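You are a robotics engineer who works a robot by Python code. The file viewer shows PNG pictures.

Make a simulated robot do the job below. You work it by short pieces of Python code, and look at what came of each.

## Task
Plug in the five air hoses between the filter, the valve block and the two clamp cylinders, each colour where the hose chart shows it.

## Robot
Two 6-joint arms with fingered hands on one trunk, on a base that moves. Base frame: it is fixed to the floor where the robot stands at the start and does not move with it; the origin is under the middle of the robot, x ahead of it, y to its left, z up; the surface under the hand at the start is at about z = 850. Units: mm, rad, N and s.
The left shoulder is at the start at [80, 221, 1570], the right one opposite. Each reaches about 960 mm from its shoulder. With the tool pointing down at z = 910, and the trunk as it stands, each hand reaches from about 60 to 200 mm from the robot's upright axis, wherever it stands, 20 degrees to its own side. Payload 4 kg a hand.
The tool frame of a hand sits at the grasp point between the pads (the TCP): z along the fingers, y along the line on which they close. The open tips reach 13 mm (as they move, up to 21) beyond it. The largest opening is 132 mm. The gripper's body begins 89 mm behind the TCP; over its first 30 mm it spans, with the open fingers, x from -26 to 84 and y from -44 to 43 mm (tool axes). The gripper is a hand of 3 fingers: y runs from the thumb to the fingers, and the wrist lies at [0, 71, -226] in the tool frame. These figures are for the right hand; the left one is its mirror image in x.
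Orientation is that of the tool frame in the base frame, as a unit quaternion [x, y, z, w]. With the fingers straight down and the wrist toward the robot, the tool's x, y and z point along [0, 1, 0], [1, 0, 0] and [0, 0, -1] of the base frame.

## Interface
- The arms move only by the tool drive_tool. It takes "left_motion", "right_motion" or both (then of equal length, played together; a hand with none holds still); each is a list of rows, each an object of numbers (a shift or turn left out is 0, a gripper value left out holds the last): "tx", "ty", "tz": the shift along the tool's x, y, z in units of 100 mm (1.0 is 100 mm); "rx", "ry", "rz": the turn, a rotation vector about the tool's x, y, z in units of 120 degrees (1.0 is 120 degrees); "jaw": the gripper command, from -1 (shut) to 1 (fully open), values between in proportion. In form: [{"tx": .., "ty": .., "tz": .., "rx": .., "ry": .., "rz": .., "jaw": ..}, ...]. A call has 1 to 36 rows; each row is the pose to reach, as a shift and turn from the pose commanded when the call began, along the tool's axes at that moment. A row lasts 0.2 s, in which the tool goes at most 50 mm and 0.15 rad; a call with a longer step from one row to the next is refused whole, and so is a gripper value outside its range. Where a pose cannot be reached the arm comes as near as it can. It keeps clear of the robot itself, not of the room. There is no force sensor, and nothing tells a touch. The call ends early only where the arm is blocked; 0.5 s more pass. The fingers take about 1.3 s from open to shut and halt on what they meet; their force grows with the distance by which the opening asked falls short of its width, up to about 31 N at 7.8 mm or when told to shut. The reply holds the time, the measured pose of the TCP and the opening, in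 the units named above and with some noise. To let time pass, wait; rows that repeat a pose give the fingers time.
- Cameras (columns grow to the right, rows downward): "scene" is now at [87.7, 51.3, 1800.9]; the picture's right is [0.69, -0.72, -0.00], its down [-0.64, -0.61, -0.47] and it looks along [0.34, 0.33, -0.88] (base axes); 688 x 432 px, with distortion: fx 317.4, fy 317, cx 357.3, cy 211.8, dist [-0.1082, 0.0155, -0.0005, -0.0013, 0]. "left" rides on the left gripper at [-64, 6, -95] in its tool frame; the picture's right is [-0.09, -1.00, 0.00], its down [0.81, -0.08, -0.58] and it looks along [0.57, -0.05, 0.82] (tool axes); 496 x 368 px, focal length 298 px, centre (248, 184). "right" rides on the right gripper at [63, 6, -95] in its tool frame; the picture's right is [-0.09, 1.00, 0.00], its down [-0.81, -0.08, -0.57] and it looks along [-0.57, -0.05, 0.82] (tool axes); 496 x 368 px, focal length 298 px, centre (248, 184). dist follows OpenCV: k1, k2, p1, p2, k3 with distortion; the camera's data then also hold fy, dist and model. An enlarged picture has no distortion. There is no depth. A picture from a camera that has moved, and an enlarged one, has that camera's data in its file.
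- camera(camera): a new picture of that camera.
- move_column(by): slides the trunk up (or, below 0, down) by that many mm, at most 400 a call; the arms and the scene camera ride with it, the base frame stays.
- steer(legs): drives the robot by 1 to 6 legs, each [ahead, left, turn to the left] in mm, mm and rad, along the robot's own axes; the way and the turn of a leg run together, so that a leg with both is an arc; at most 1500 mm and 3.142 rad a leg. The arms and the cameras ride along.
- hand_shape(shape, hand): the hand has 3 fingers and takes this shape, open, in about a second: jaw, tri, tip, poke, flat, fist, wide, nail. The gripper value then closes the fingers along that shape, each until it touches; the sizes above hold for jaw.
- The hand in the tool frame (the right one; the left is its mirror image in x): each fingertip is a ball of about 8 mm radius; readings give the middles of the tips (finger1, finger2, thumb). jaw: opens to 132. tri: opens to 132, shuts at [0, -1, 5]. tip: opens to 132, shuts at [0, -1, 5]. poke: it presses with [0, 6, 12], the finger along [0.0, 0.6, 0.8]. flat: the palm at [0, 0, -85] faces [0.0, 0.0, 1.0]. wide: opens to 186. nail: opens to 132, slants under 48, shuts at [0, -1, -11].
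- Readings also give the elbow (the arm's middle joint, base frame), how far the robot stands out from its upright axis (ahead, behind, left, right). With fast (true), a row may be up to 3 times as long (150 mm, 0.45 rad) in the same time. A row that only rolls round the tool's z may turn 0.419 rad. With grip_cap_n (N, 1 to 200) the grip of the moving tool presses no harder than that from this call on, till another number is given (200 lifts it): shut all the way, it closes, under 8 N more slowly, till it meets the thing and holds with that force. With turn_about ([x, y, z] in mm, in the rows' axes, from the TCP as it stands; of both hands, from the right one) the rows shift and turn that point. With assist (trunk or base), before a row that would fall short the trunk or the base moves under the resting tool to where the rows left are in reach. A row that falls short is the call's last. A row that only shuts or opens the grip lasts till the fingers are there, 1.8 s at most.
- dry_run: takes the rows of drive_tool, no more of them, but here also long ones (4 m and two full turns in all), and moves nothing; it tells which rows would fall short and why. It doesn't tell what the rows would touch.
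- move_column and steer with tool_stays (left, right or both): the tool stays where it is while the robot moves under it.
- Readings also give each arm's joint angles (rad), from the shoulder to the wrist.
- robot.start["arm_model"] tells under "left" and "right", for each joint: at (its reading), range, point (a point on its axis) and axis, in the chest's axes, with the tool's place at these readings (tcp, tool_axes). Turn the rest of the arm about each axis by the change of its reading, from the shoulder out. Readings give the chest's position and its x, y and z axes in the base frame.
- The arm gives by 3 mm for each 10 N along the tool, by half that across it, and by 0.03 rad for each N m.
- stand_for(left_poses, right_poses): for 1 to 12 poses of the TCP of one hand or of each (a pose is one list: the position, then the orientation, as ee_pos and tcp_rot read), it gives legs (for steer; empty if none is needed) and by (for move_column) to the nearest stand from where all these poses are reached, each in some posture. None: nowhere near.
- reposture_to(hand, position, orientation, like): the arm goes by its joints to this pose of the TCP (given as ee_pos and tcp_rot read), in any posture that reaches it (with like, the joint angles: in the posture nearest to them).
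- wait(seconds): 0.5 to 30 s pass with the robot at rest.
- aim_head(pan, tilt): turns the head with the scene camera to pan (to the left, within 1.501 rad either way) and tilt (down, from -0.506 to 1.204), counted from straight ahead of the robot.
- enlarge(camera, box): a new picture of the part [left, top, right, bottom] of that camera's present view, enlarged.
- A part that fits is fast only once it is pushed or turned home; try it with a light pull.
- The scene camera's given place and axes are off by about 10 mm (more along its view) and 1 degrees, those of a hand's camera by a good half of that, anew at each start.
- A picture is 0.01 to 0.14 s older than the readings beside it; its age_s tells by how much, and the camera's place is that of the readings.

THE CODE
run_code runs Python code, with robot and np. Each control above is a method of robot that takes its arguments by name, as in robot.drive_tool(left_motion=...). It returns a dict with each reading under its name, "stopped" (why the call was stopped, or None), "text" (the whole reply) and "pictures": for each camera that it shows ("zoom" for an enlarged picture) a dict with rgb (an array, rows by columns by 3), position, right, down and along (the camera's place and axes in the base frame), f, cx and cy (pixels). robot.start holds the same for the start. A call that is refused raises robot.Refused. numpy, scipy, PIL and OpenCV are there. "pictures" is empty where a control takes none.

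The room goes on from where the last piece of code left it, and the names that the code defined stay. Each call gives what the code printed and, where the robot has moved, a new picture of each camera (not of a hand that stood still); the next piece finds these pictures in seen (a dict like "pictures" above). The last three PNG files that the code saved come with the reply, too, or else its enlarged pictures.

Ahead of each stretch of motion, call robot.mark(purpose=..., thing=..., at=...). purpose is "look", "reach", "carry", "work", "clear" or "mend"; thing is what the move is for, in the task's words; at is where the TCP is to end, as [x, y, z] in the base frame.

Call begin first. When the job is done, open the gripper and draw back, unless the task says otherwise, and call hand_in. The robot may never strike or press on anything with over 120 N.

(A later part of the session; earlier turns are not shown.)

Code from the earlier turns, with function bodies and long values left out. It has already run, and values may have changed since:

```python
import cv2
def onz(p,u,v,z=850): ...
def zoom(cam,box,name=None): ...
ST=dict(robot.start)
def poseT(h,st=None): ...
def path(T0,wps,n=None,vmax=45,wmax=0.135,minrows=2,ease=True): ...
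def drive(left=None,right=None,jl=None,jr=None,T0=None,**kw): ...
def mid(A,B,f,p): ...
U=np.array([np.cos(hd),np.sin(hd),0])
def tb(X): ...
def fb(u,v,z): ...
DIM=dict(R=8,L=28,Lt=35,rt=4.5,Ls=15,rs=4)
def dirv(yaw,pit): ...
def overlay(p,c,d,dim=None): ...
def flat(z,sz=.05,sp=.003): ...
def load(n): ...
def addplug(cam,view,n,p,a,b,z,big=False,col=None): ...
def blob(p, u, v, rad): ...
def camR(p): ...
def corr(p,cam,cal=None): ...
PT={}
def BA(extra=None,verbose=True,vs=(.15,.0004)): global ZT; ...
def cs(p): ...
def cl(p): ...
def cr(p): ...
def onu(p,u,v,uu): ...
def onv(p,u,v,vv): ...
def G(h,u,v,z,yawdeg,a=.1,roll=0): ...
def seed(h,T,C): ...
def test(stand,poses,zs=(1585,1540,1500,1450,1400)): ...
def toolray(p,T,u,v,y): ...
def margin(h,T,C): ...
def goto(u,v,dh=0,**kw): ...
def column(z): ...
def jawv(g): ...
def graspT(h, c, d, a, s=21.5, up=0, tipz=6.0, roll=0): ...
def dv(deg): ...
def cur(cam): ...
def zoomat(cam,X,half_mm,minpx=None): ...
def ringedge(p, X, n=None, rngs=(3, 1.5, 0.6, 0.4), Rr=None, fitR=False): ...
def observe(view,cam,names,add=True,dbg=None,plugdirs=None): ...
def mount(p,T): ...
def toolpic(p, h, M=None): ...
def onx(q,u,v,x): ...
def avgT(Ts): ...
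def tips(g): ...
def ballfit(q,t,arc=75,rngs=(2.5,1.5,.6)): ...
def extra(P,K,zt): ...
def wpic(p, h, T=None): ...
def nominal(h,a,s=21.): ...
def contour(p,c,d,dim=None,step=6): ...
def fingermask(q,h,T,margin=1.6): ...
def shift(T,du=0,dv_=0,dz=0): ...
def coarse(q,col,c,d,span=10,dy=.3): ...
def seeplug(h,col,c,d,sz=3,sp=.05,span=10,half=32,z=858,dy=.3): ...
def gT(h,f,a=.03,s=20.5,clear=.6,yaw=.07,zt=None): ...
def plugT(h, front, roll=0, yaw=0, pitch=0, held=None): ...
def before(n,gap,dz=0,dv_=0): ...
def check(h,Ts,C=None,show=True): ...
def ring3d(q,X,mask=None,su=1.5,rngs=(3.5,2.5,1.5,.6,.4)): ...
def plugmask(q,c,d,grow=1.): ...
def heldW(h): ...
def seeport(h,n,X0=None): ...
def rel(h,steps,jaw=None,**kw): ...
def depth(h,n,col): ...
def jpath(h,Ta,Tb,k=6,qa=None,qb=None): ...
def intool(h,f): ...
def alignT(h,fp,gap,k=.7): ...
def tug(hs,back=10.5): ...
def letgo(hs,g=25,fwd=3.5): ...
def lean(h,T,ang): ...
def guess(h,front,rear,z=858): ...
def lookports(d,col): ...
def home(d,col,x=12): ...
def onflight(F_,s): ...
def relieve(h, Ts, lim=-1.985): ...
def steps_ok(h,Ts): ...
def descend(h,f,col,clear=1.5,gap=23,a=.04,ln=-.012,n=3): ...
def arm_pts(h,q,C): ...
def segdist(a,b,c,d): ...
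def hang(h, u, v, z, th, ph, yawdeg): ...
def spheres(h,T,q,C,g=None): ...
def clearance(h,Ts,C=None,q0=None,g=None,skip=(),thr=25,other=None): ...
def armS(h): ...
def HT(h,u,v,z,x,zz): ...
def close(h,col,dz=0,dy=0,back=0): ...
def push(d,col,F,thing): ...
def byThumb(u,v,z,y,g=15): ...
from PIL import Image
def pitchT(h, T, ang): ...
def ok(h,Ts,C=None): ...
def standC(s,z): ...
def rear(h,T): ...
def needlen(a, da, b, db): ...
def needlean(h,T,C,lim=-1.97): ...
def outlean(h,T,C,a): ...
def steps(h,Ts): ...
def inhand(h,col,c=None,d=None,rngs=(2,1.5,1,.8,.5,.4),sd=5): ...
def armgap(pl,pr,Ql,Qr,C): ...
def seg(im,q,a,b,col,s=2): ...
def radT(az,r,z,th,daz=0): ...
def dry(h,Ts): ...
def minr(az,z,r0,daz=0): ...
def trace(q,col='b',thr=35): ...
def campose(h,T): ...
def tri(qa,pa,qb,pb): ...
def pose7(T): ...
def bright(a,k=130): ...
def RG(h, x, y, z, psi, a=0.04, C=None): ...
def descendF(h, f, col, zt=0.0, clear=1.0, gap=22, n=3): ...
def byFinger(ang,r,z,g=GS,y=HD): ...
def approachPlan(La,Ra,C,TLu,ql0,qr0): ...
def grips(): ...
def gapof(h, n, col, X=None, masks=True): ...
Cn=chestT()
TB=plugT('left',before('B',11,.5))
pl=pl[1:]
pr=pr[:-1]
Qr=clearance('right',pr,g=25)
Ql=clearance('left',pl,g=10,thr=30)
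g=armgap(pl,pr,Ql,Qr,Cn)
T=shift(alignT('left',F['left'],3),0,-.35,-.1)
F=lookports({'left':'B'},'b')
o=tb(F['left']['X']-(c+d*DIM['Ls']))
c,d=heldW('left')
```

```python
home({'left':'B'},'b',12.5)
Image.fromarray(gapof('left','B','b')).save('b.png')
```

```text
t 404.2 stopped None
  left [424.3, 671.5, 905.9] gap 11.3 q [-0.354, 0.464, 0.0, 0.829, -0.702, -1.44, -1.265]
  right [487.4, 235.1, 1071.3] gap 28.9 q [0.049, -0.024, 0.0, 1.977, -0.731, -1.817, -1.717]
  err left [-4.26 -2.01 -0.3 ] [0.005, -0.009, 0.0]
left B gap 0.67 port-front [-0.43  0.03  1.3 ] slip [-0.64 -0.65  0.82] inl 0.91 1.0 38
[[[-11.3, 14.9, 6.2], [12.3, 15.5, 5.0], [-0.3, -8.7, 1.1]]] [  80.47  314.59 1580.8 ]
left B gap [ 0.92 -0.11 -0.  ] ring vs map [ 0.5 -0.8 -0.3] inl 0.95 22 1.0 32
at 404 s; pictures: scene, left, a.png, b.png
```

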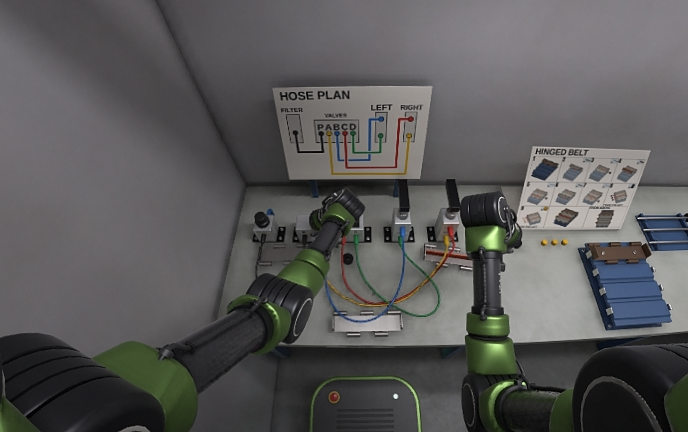

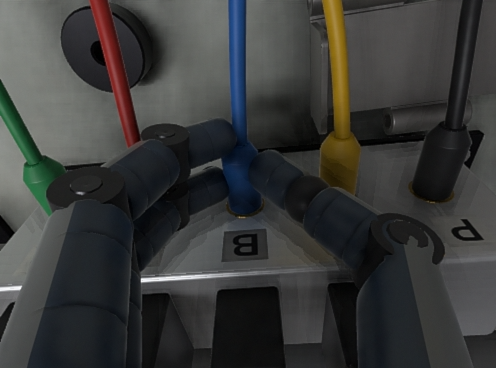

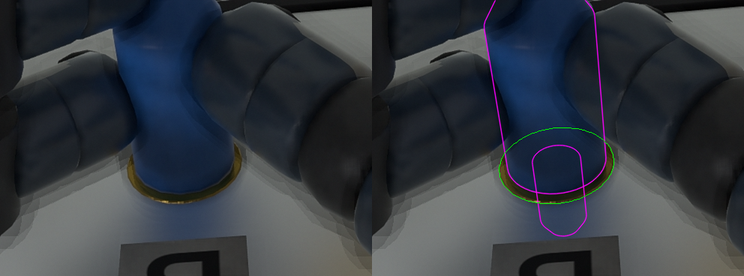

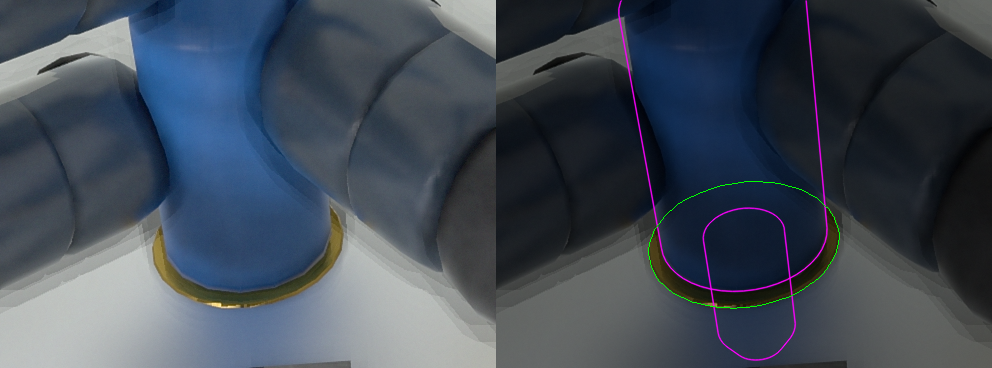

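```python
mv=tug(['left'],back=12)
Image.fromarray(gapof('left','B','b')).save('b.png')
```

```text
t 405.4 stopped None
  left [423.5, 669.8, 906.2] gap 11.3 q [-0.358, 0.429, 0.0, 0.89, -0.703, -1.45, -1.265]
  right [487.1, 235.2, 1070.9] gap 28.9 q [0.049, -0.03, 0.0, 1.984, -0.731, -1.819, -1.717]
  err left [10.11  3.3   0.3 ] [0.0, 0.016, -0.0]
tool moved {'left': -1.4} chest 4.2
left B gap [ 0.85 -0.08 -0.  ] ring vs map [-0.1 -1.9 -0.4] inl 1.0 20 1.0 22
at 405 s; pictures: scene, a.png, b.png
```

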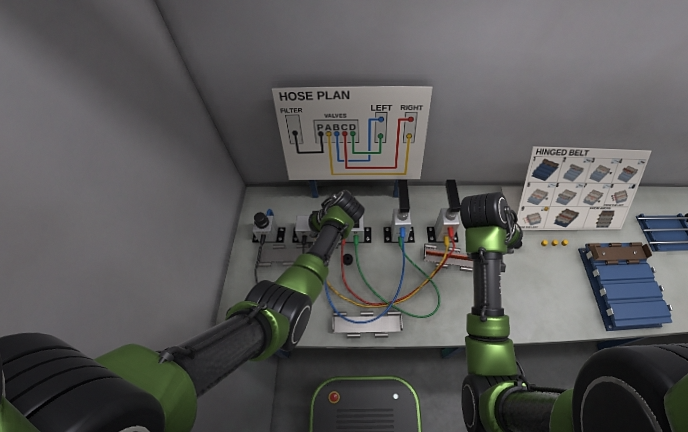

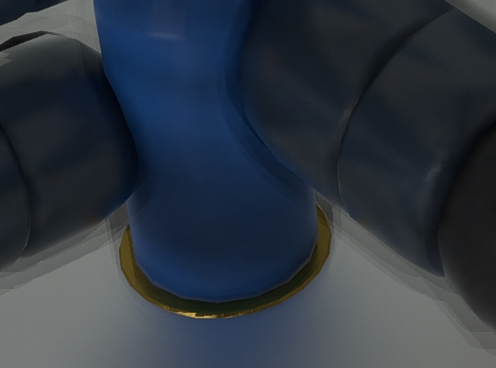

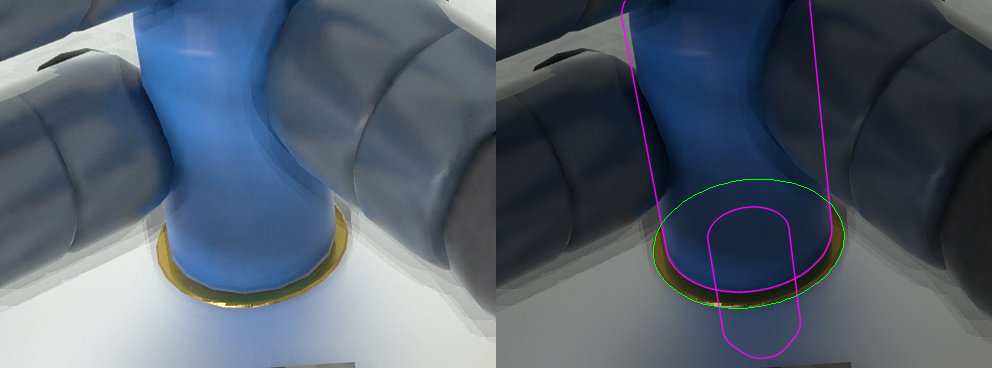

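```python
LW=G('left',545,520,1065,0,a=.14)
robot.mark(purpose='clear',thing='blue hose',at=LW[:3,3].tolist())
r=letgo(['left'],g=22,fwd=4)
L0=poseT('left');R0=poseT('right')
pl=relieve('left',path(L0,[shift(L0,-6,0,28),mid(L0,LW,.5,fb(615,460,1005)),LW],vmax=36));n=len(pl)
jl=[jawv(x) for x in np.interp(np.arange(n),[0,2,n-1],[22,24,132])]
for T,j in zip(pl,jl): pass
Ql=clearance('left',pl[:3],g=24,thr=20);clearance('left',pl[3:],g=100,q0=Ql[-1],thr=40);clearance('right',[R0],g=132,thr=80)
assert ok('left',pl) and steps('left',pl)[1]<.15
r=drive(pl,[R0]*n,jl,[jawv(x) for x in np.linspace(45,132,n)])
```

```text
t 407.1 stopped None
  left [424.8, 671.9, 905.9] gap 20.8 q [-0.356, 0.443, 0.0, 0.866, -0.703, -1.443, -1.264]
  right [486.4, 234.4, 1072.4] gap 28.9 q [0.049, -0.03, 0.0, 1.983, -0.731, -1.819, -1.717]
  err left [-2.34  0.43 -0.3 ] [0.0, -0.002, 0.0]
left n 3 ikerr 0.0 elbow 0.95 1.35 q4 -0.7 -0.7 wrist -1.69 -1.49 roll -1.4 -1.31 | near: [(('tip', 'valves'), (7, 0)), (('finger', 'valves'), (7, 0)), (('finger', 'solenoids'), (12, 0))]
left n 5 ikerr 0.0 elbow 1.52 1.93 q4 -0.75 -0.71 wrist -1.88 -1.76 roll -1.54 -1.44 | near: []
right n 1 ikerr 0.0 elbow 1.97 1.97 q4 -0.73 -0.73 wrist -1.82 -1.82 roll -1.72 -1.72 | near: []
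t 409.3 stopped None
  left [277.4, 699.0, 1066.4] gap 128.6 q [-0.26, -0.019, 0.0, 1.951, -0.756, -1.894, -1.534]
  right [486.5, 234.8, 1072.4] gap 131.0 q [0.049, -0.026, 0.0, 1.979, -0.731, -1.817, -1.717]
  err left [-1.21 -0.86  1.4 ] [0.005, 0.0, -0.004]
  err right [0.1 0.4 0. ] [-0.0, 0.0, 0.0]
at 409 s; pictures: scene, right, left
```

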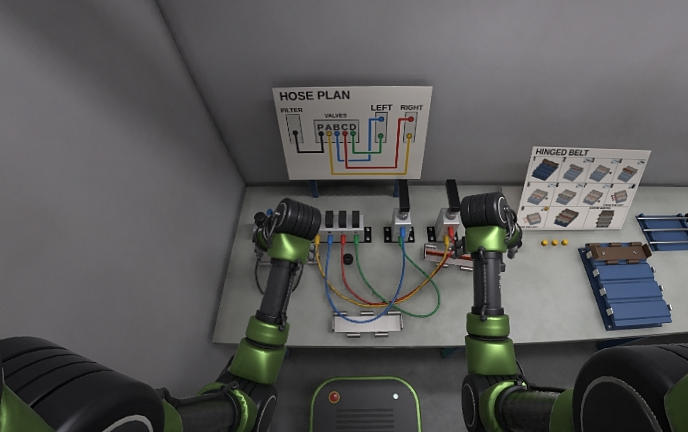

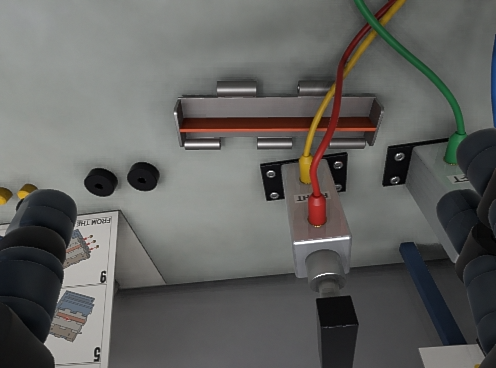

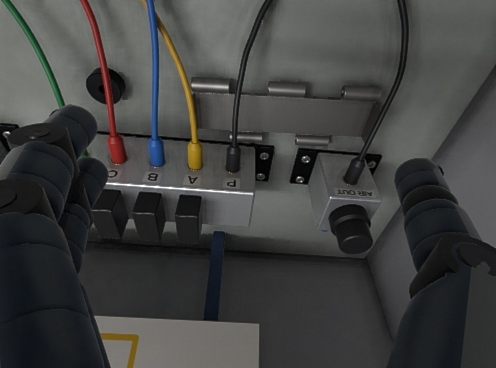

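```python
cur('scene');cur('left');cur('right')
z=zoom('scene',[255,75,485,345]);Image.fromarray(bright(z['rgb'],200)).resize((int(z['rgb'].shape[1]*2.4),int(z['rgb'].shape[0]*2.4)),Image.LANCZOS).save('a.png')
ims=[]
for h,n in [('left','F'),('left','P'),('left','A'),('left','B'),('left','C'),('right','Ru'),('right','Rl'),('right','Ll')]:
    p=zoomat(h,PT[n]-U*10,26);im=bright(p['rgb'],150);im=cv2.resize(im,(372,276));cv2.putText(im,n,(5,25),0,.9,(255,0,255),2);ims.append(im)
for n in ('D','Lu','Ll','B'):
    p=zoomat('scene',PT[n]-U*12,36);im=bright(p['rgb'],190);im=cv2.resize(im,(438,276))[:,33:405].copy();cv2.putText(im,n,(5,25),0,.9,(255,0,255),2);ims.append(im)
Image.fromarray(np.vstack([np.hstack(ims[i:i+4]) for i in(0,4,8)])).save('b.png')
p0=robot.start['pictures']['scene'];Image.fromarray(bright(p0['rgb'],200)).resize((1376,864),Image.LANCZOS).save('c.png')
```

```text
at 409 s; pictures: a.png, b.png, c.png
```

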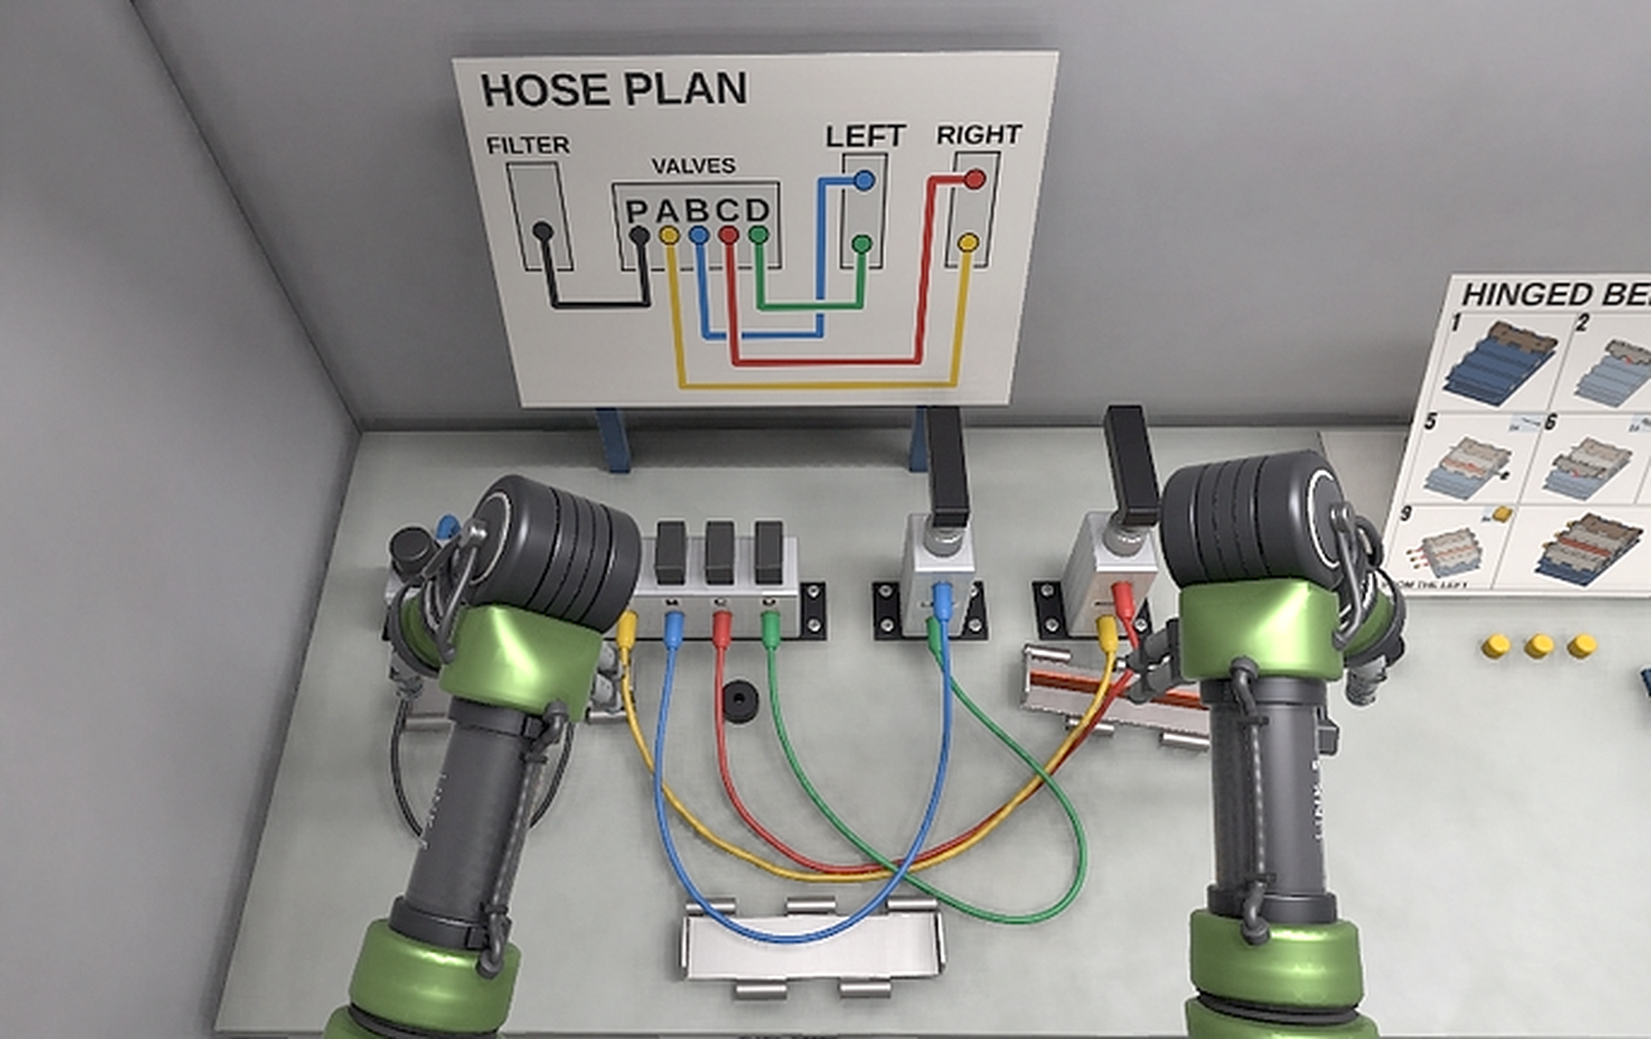

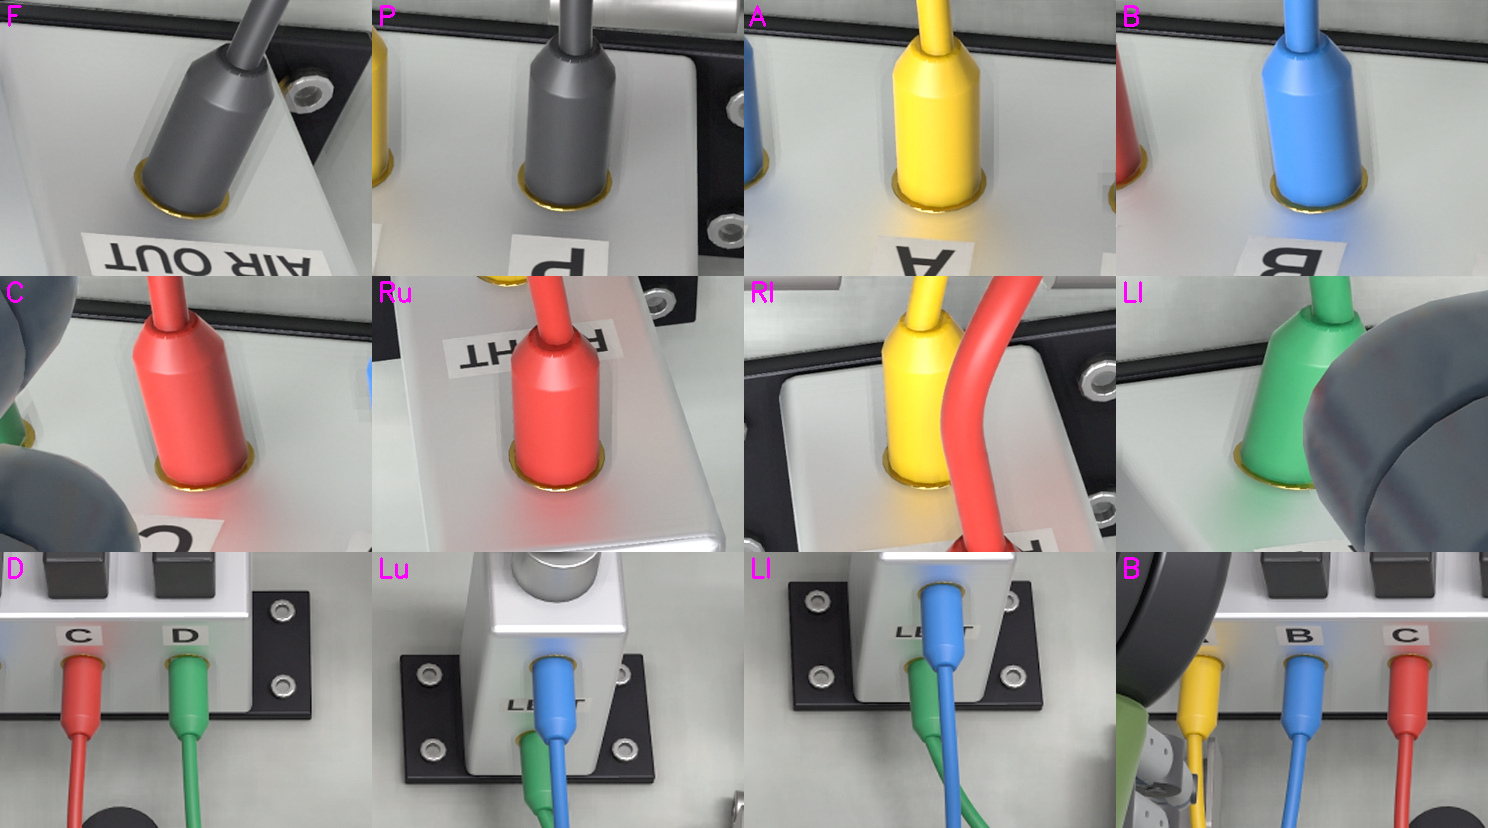

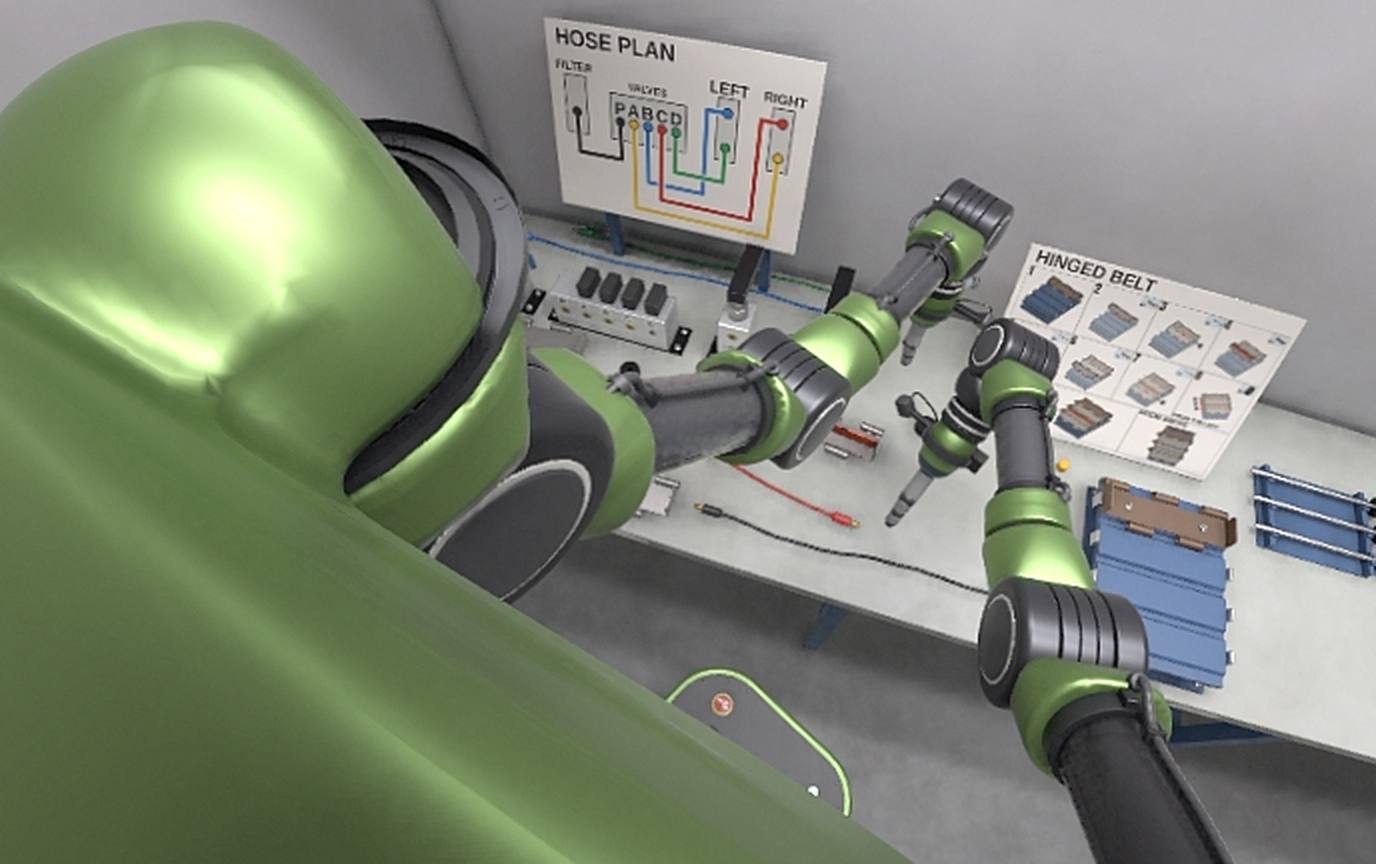

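```python
q=cs(z);s=2.4
print('front plate knuckles',[np.round(tb(onz(q,x/s,y/s,858))[:2]) for x,y in[(686,898),(938,898),(735,998),(890,997)]],'roller',np.round(tb(onz(q,740/s,698/s,864))[:2]),'caps',[np.round(tb(onz(q,x/s,644/s,862))[:2]) for x in(1496,1540,1583)])
qr=wpic(cur('right'),'right');ql=wpic(cur('left'),'left')
print('orange plate',[np.round(tb(onz(qr,x,y,858))[:2]) for x,y in[(180,97),(377,96),(186,149),(365,147)]],'rollers',[np.round(tb(onz(qr,x,y,864))[:2]) for x,y in[(143,178),(100,184)]],'chart corner',np.round(tb(onz(qr,119,210,852))[:2]))
print('left plate',[np.round(tb(onz(ql,x,y,858))[:2]) for x,y in[(192,79),(381,88),(230,140),(330,143)]])
print(np.round(tb(poseT('left')[:3,3])), np.round(tb(poseT('right')[:3,3])), ST['left_finger_gap'], ST['right_finger_gap'])
```

```text
front plate knuckles [array([452., 412.]), array([452., 210.]), array([376., 371.]), array([377., 252.])] roller [624. 372.] caps [array([ 675., -302.]), array([ 675., -341.]), array([ 675., -379.])]
orange plate [array([583., -69.]), array([616., 127.]), array([644., -82.]), array([677., 120.])] rollers [array([ 672., -145.]), array([ 672., -201.])] chart corner [ 729. -207.]
left plate [array([604., 464.]), array([595., 664.]), array([678., 508.]), array([670., 631.])]
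[ 544.  520. 1066.] [ 540.   11. 1072.] 128.6 131.0
at 409 s; pictures: none, as the robot has not moved
```

```python
p0=robot.start['pictures']['scene']
K=np.array([[317.4,0,357.3],[0,317,211.8],[0,0,1]]);D=np.array([-0.1082,0.0155,-0.0005,-0.0013,0])
def startpt(x,y,z_):
    n=cv2.undistortPoints(np.array([[[x,y]]],float),K,D)[0,0];d=np.array(p0['along'])+n[0]*np.array(p0['right'])+n[1]*np.array(p0['down']);o=np.array(p0['position']);return np.round(tb(o+d*(z_-o[2])/d[2])[:2])
print('last cap at the start',startpt(1063/2,465/2,862),'roller by D',startpt(630/2,370/2,864),'orange plate right end',startpt(873/2,462/2,858),startpt(880/2,434/2,858),'front plate right end',startpt(672/2,484/2,858))
```

```text
last cap at the start [ 690. -401.] roller by D [623. 352.] orange plate right end [592. -92.] [647. -92.] front plate right end [448. 206.]
at 409 s; pictures: none, as the robot has not moved
```

Request:
hand_in()

```text
Handed in.
```

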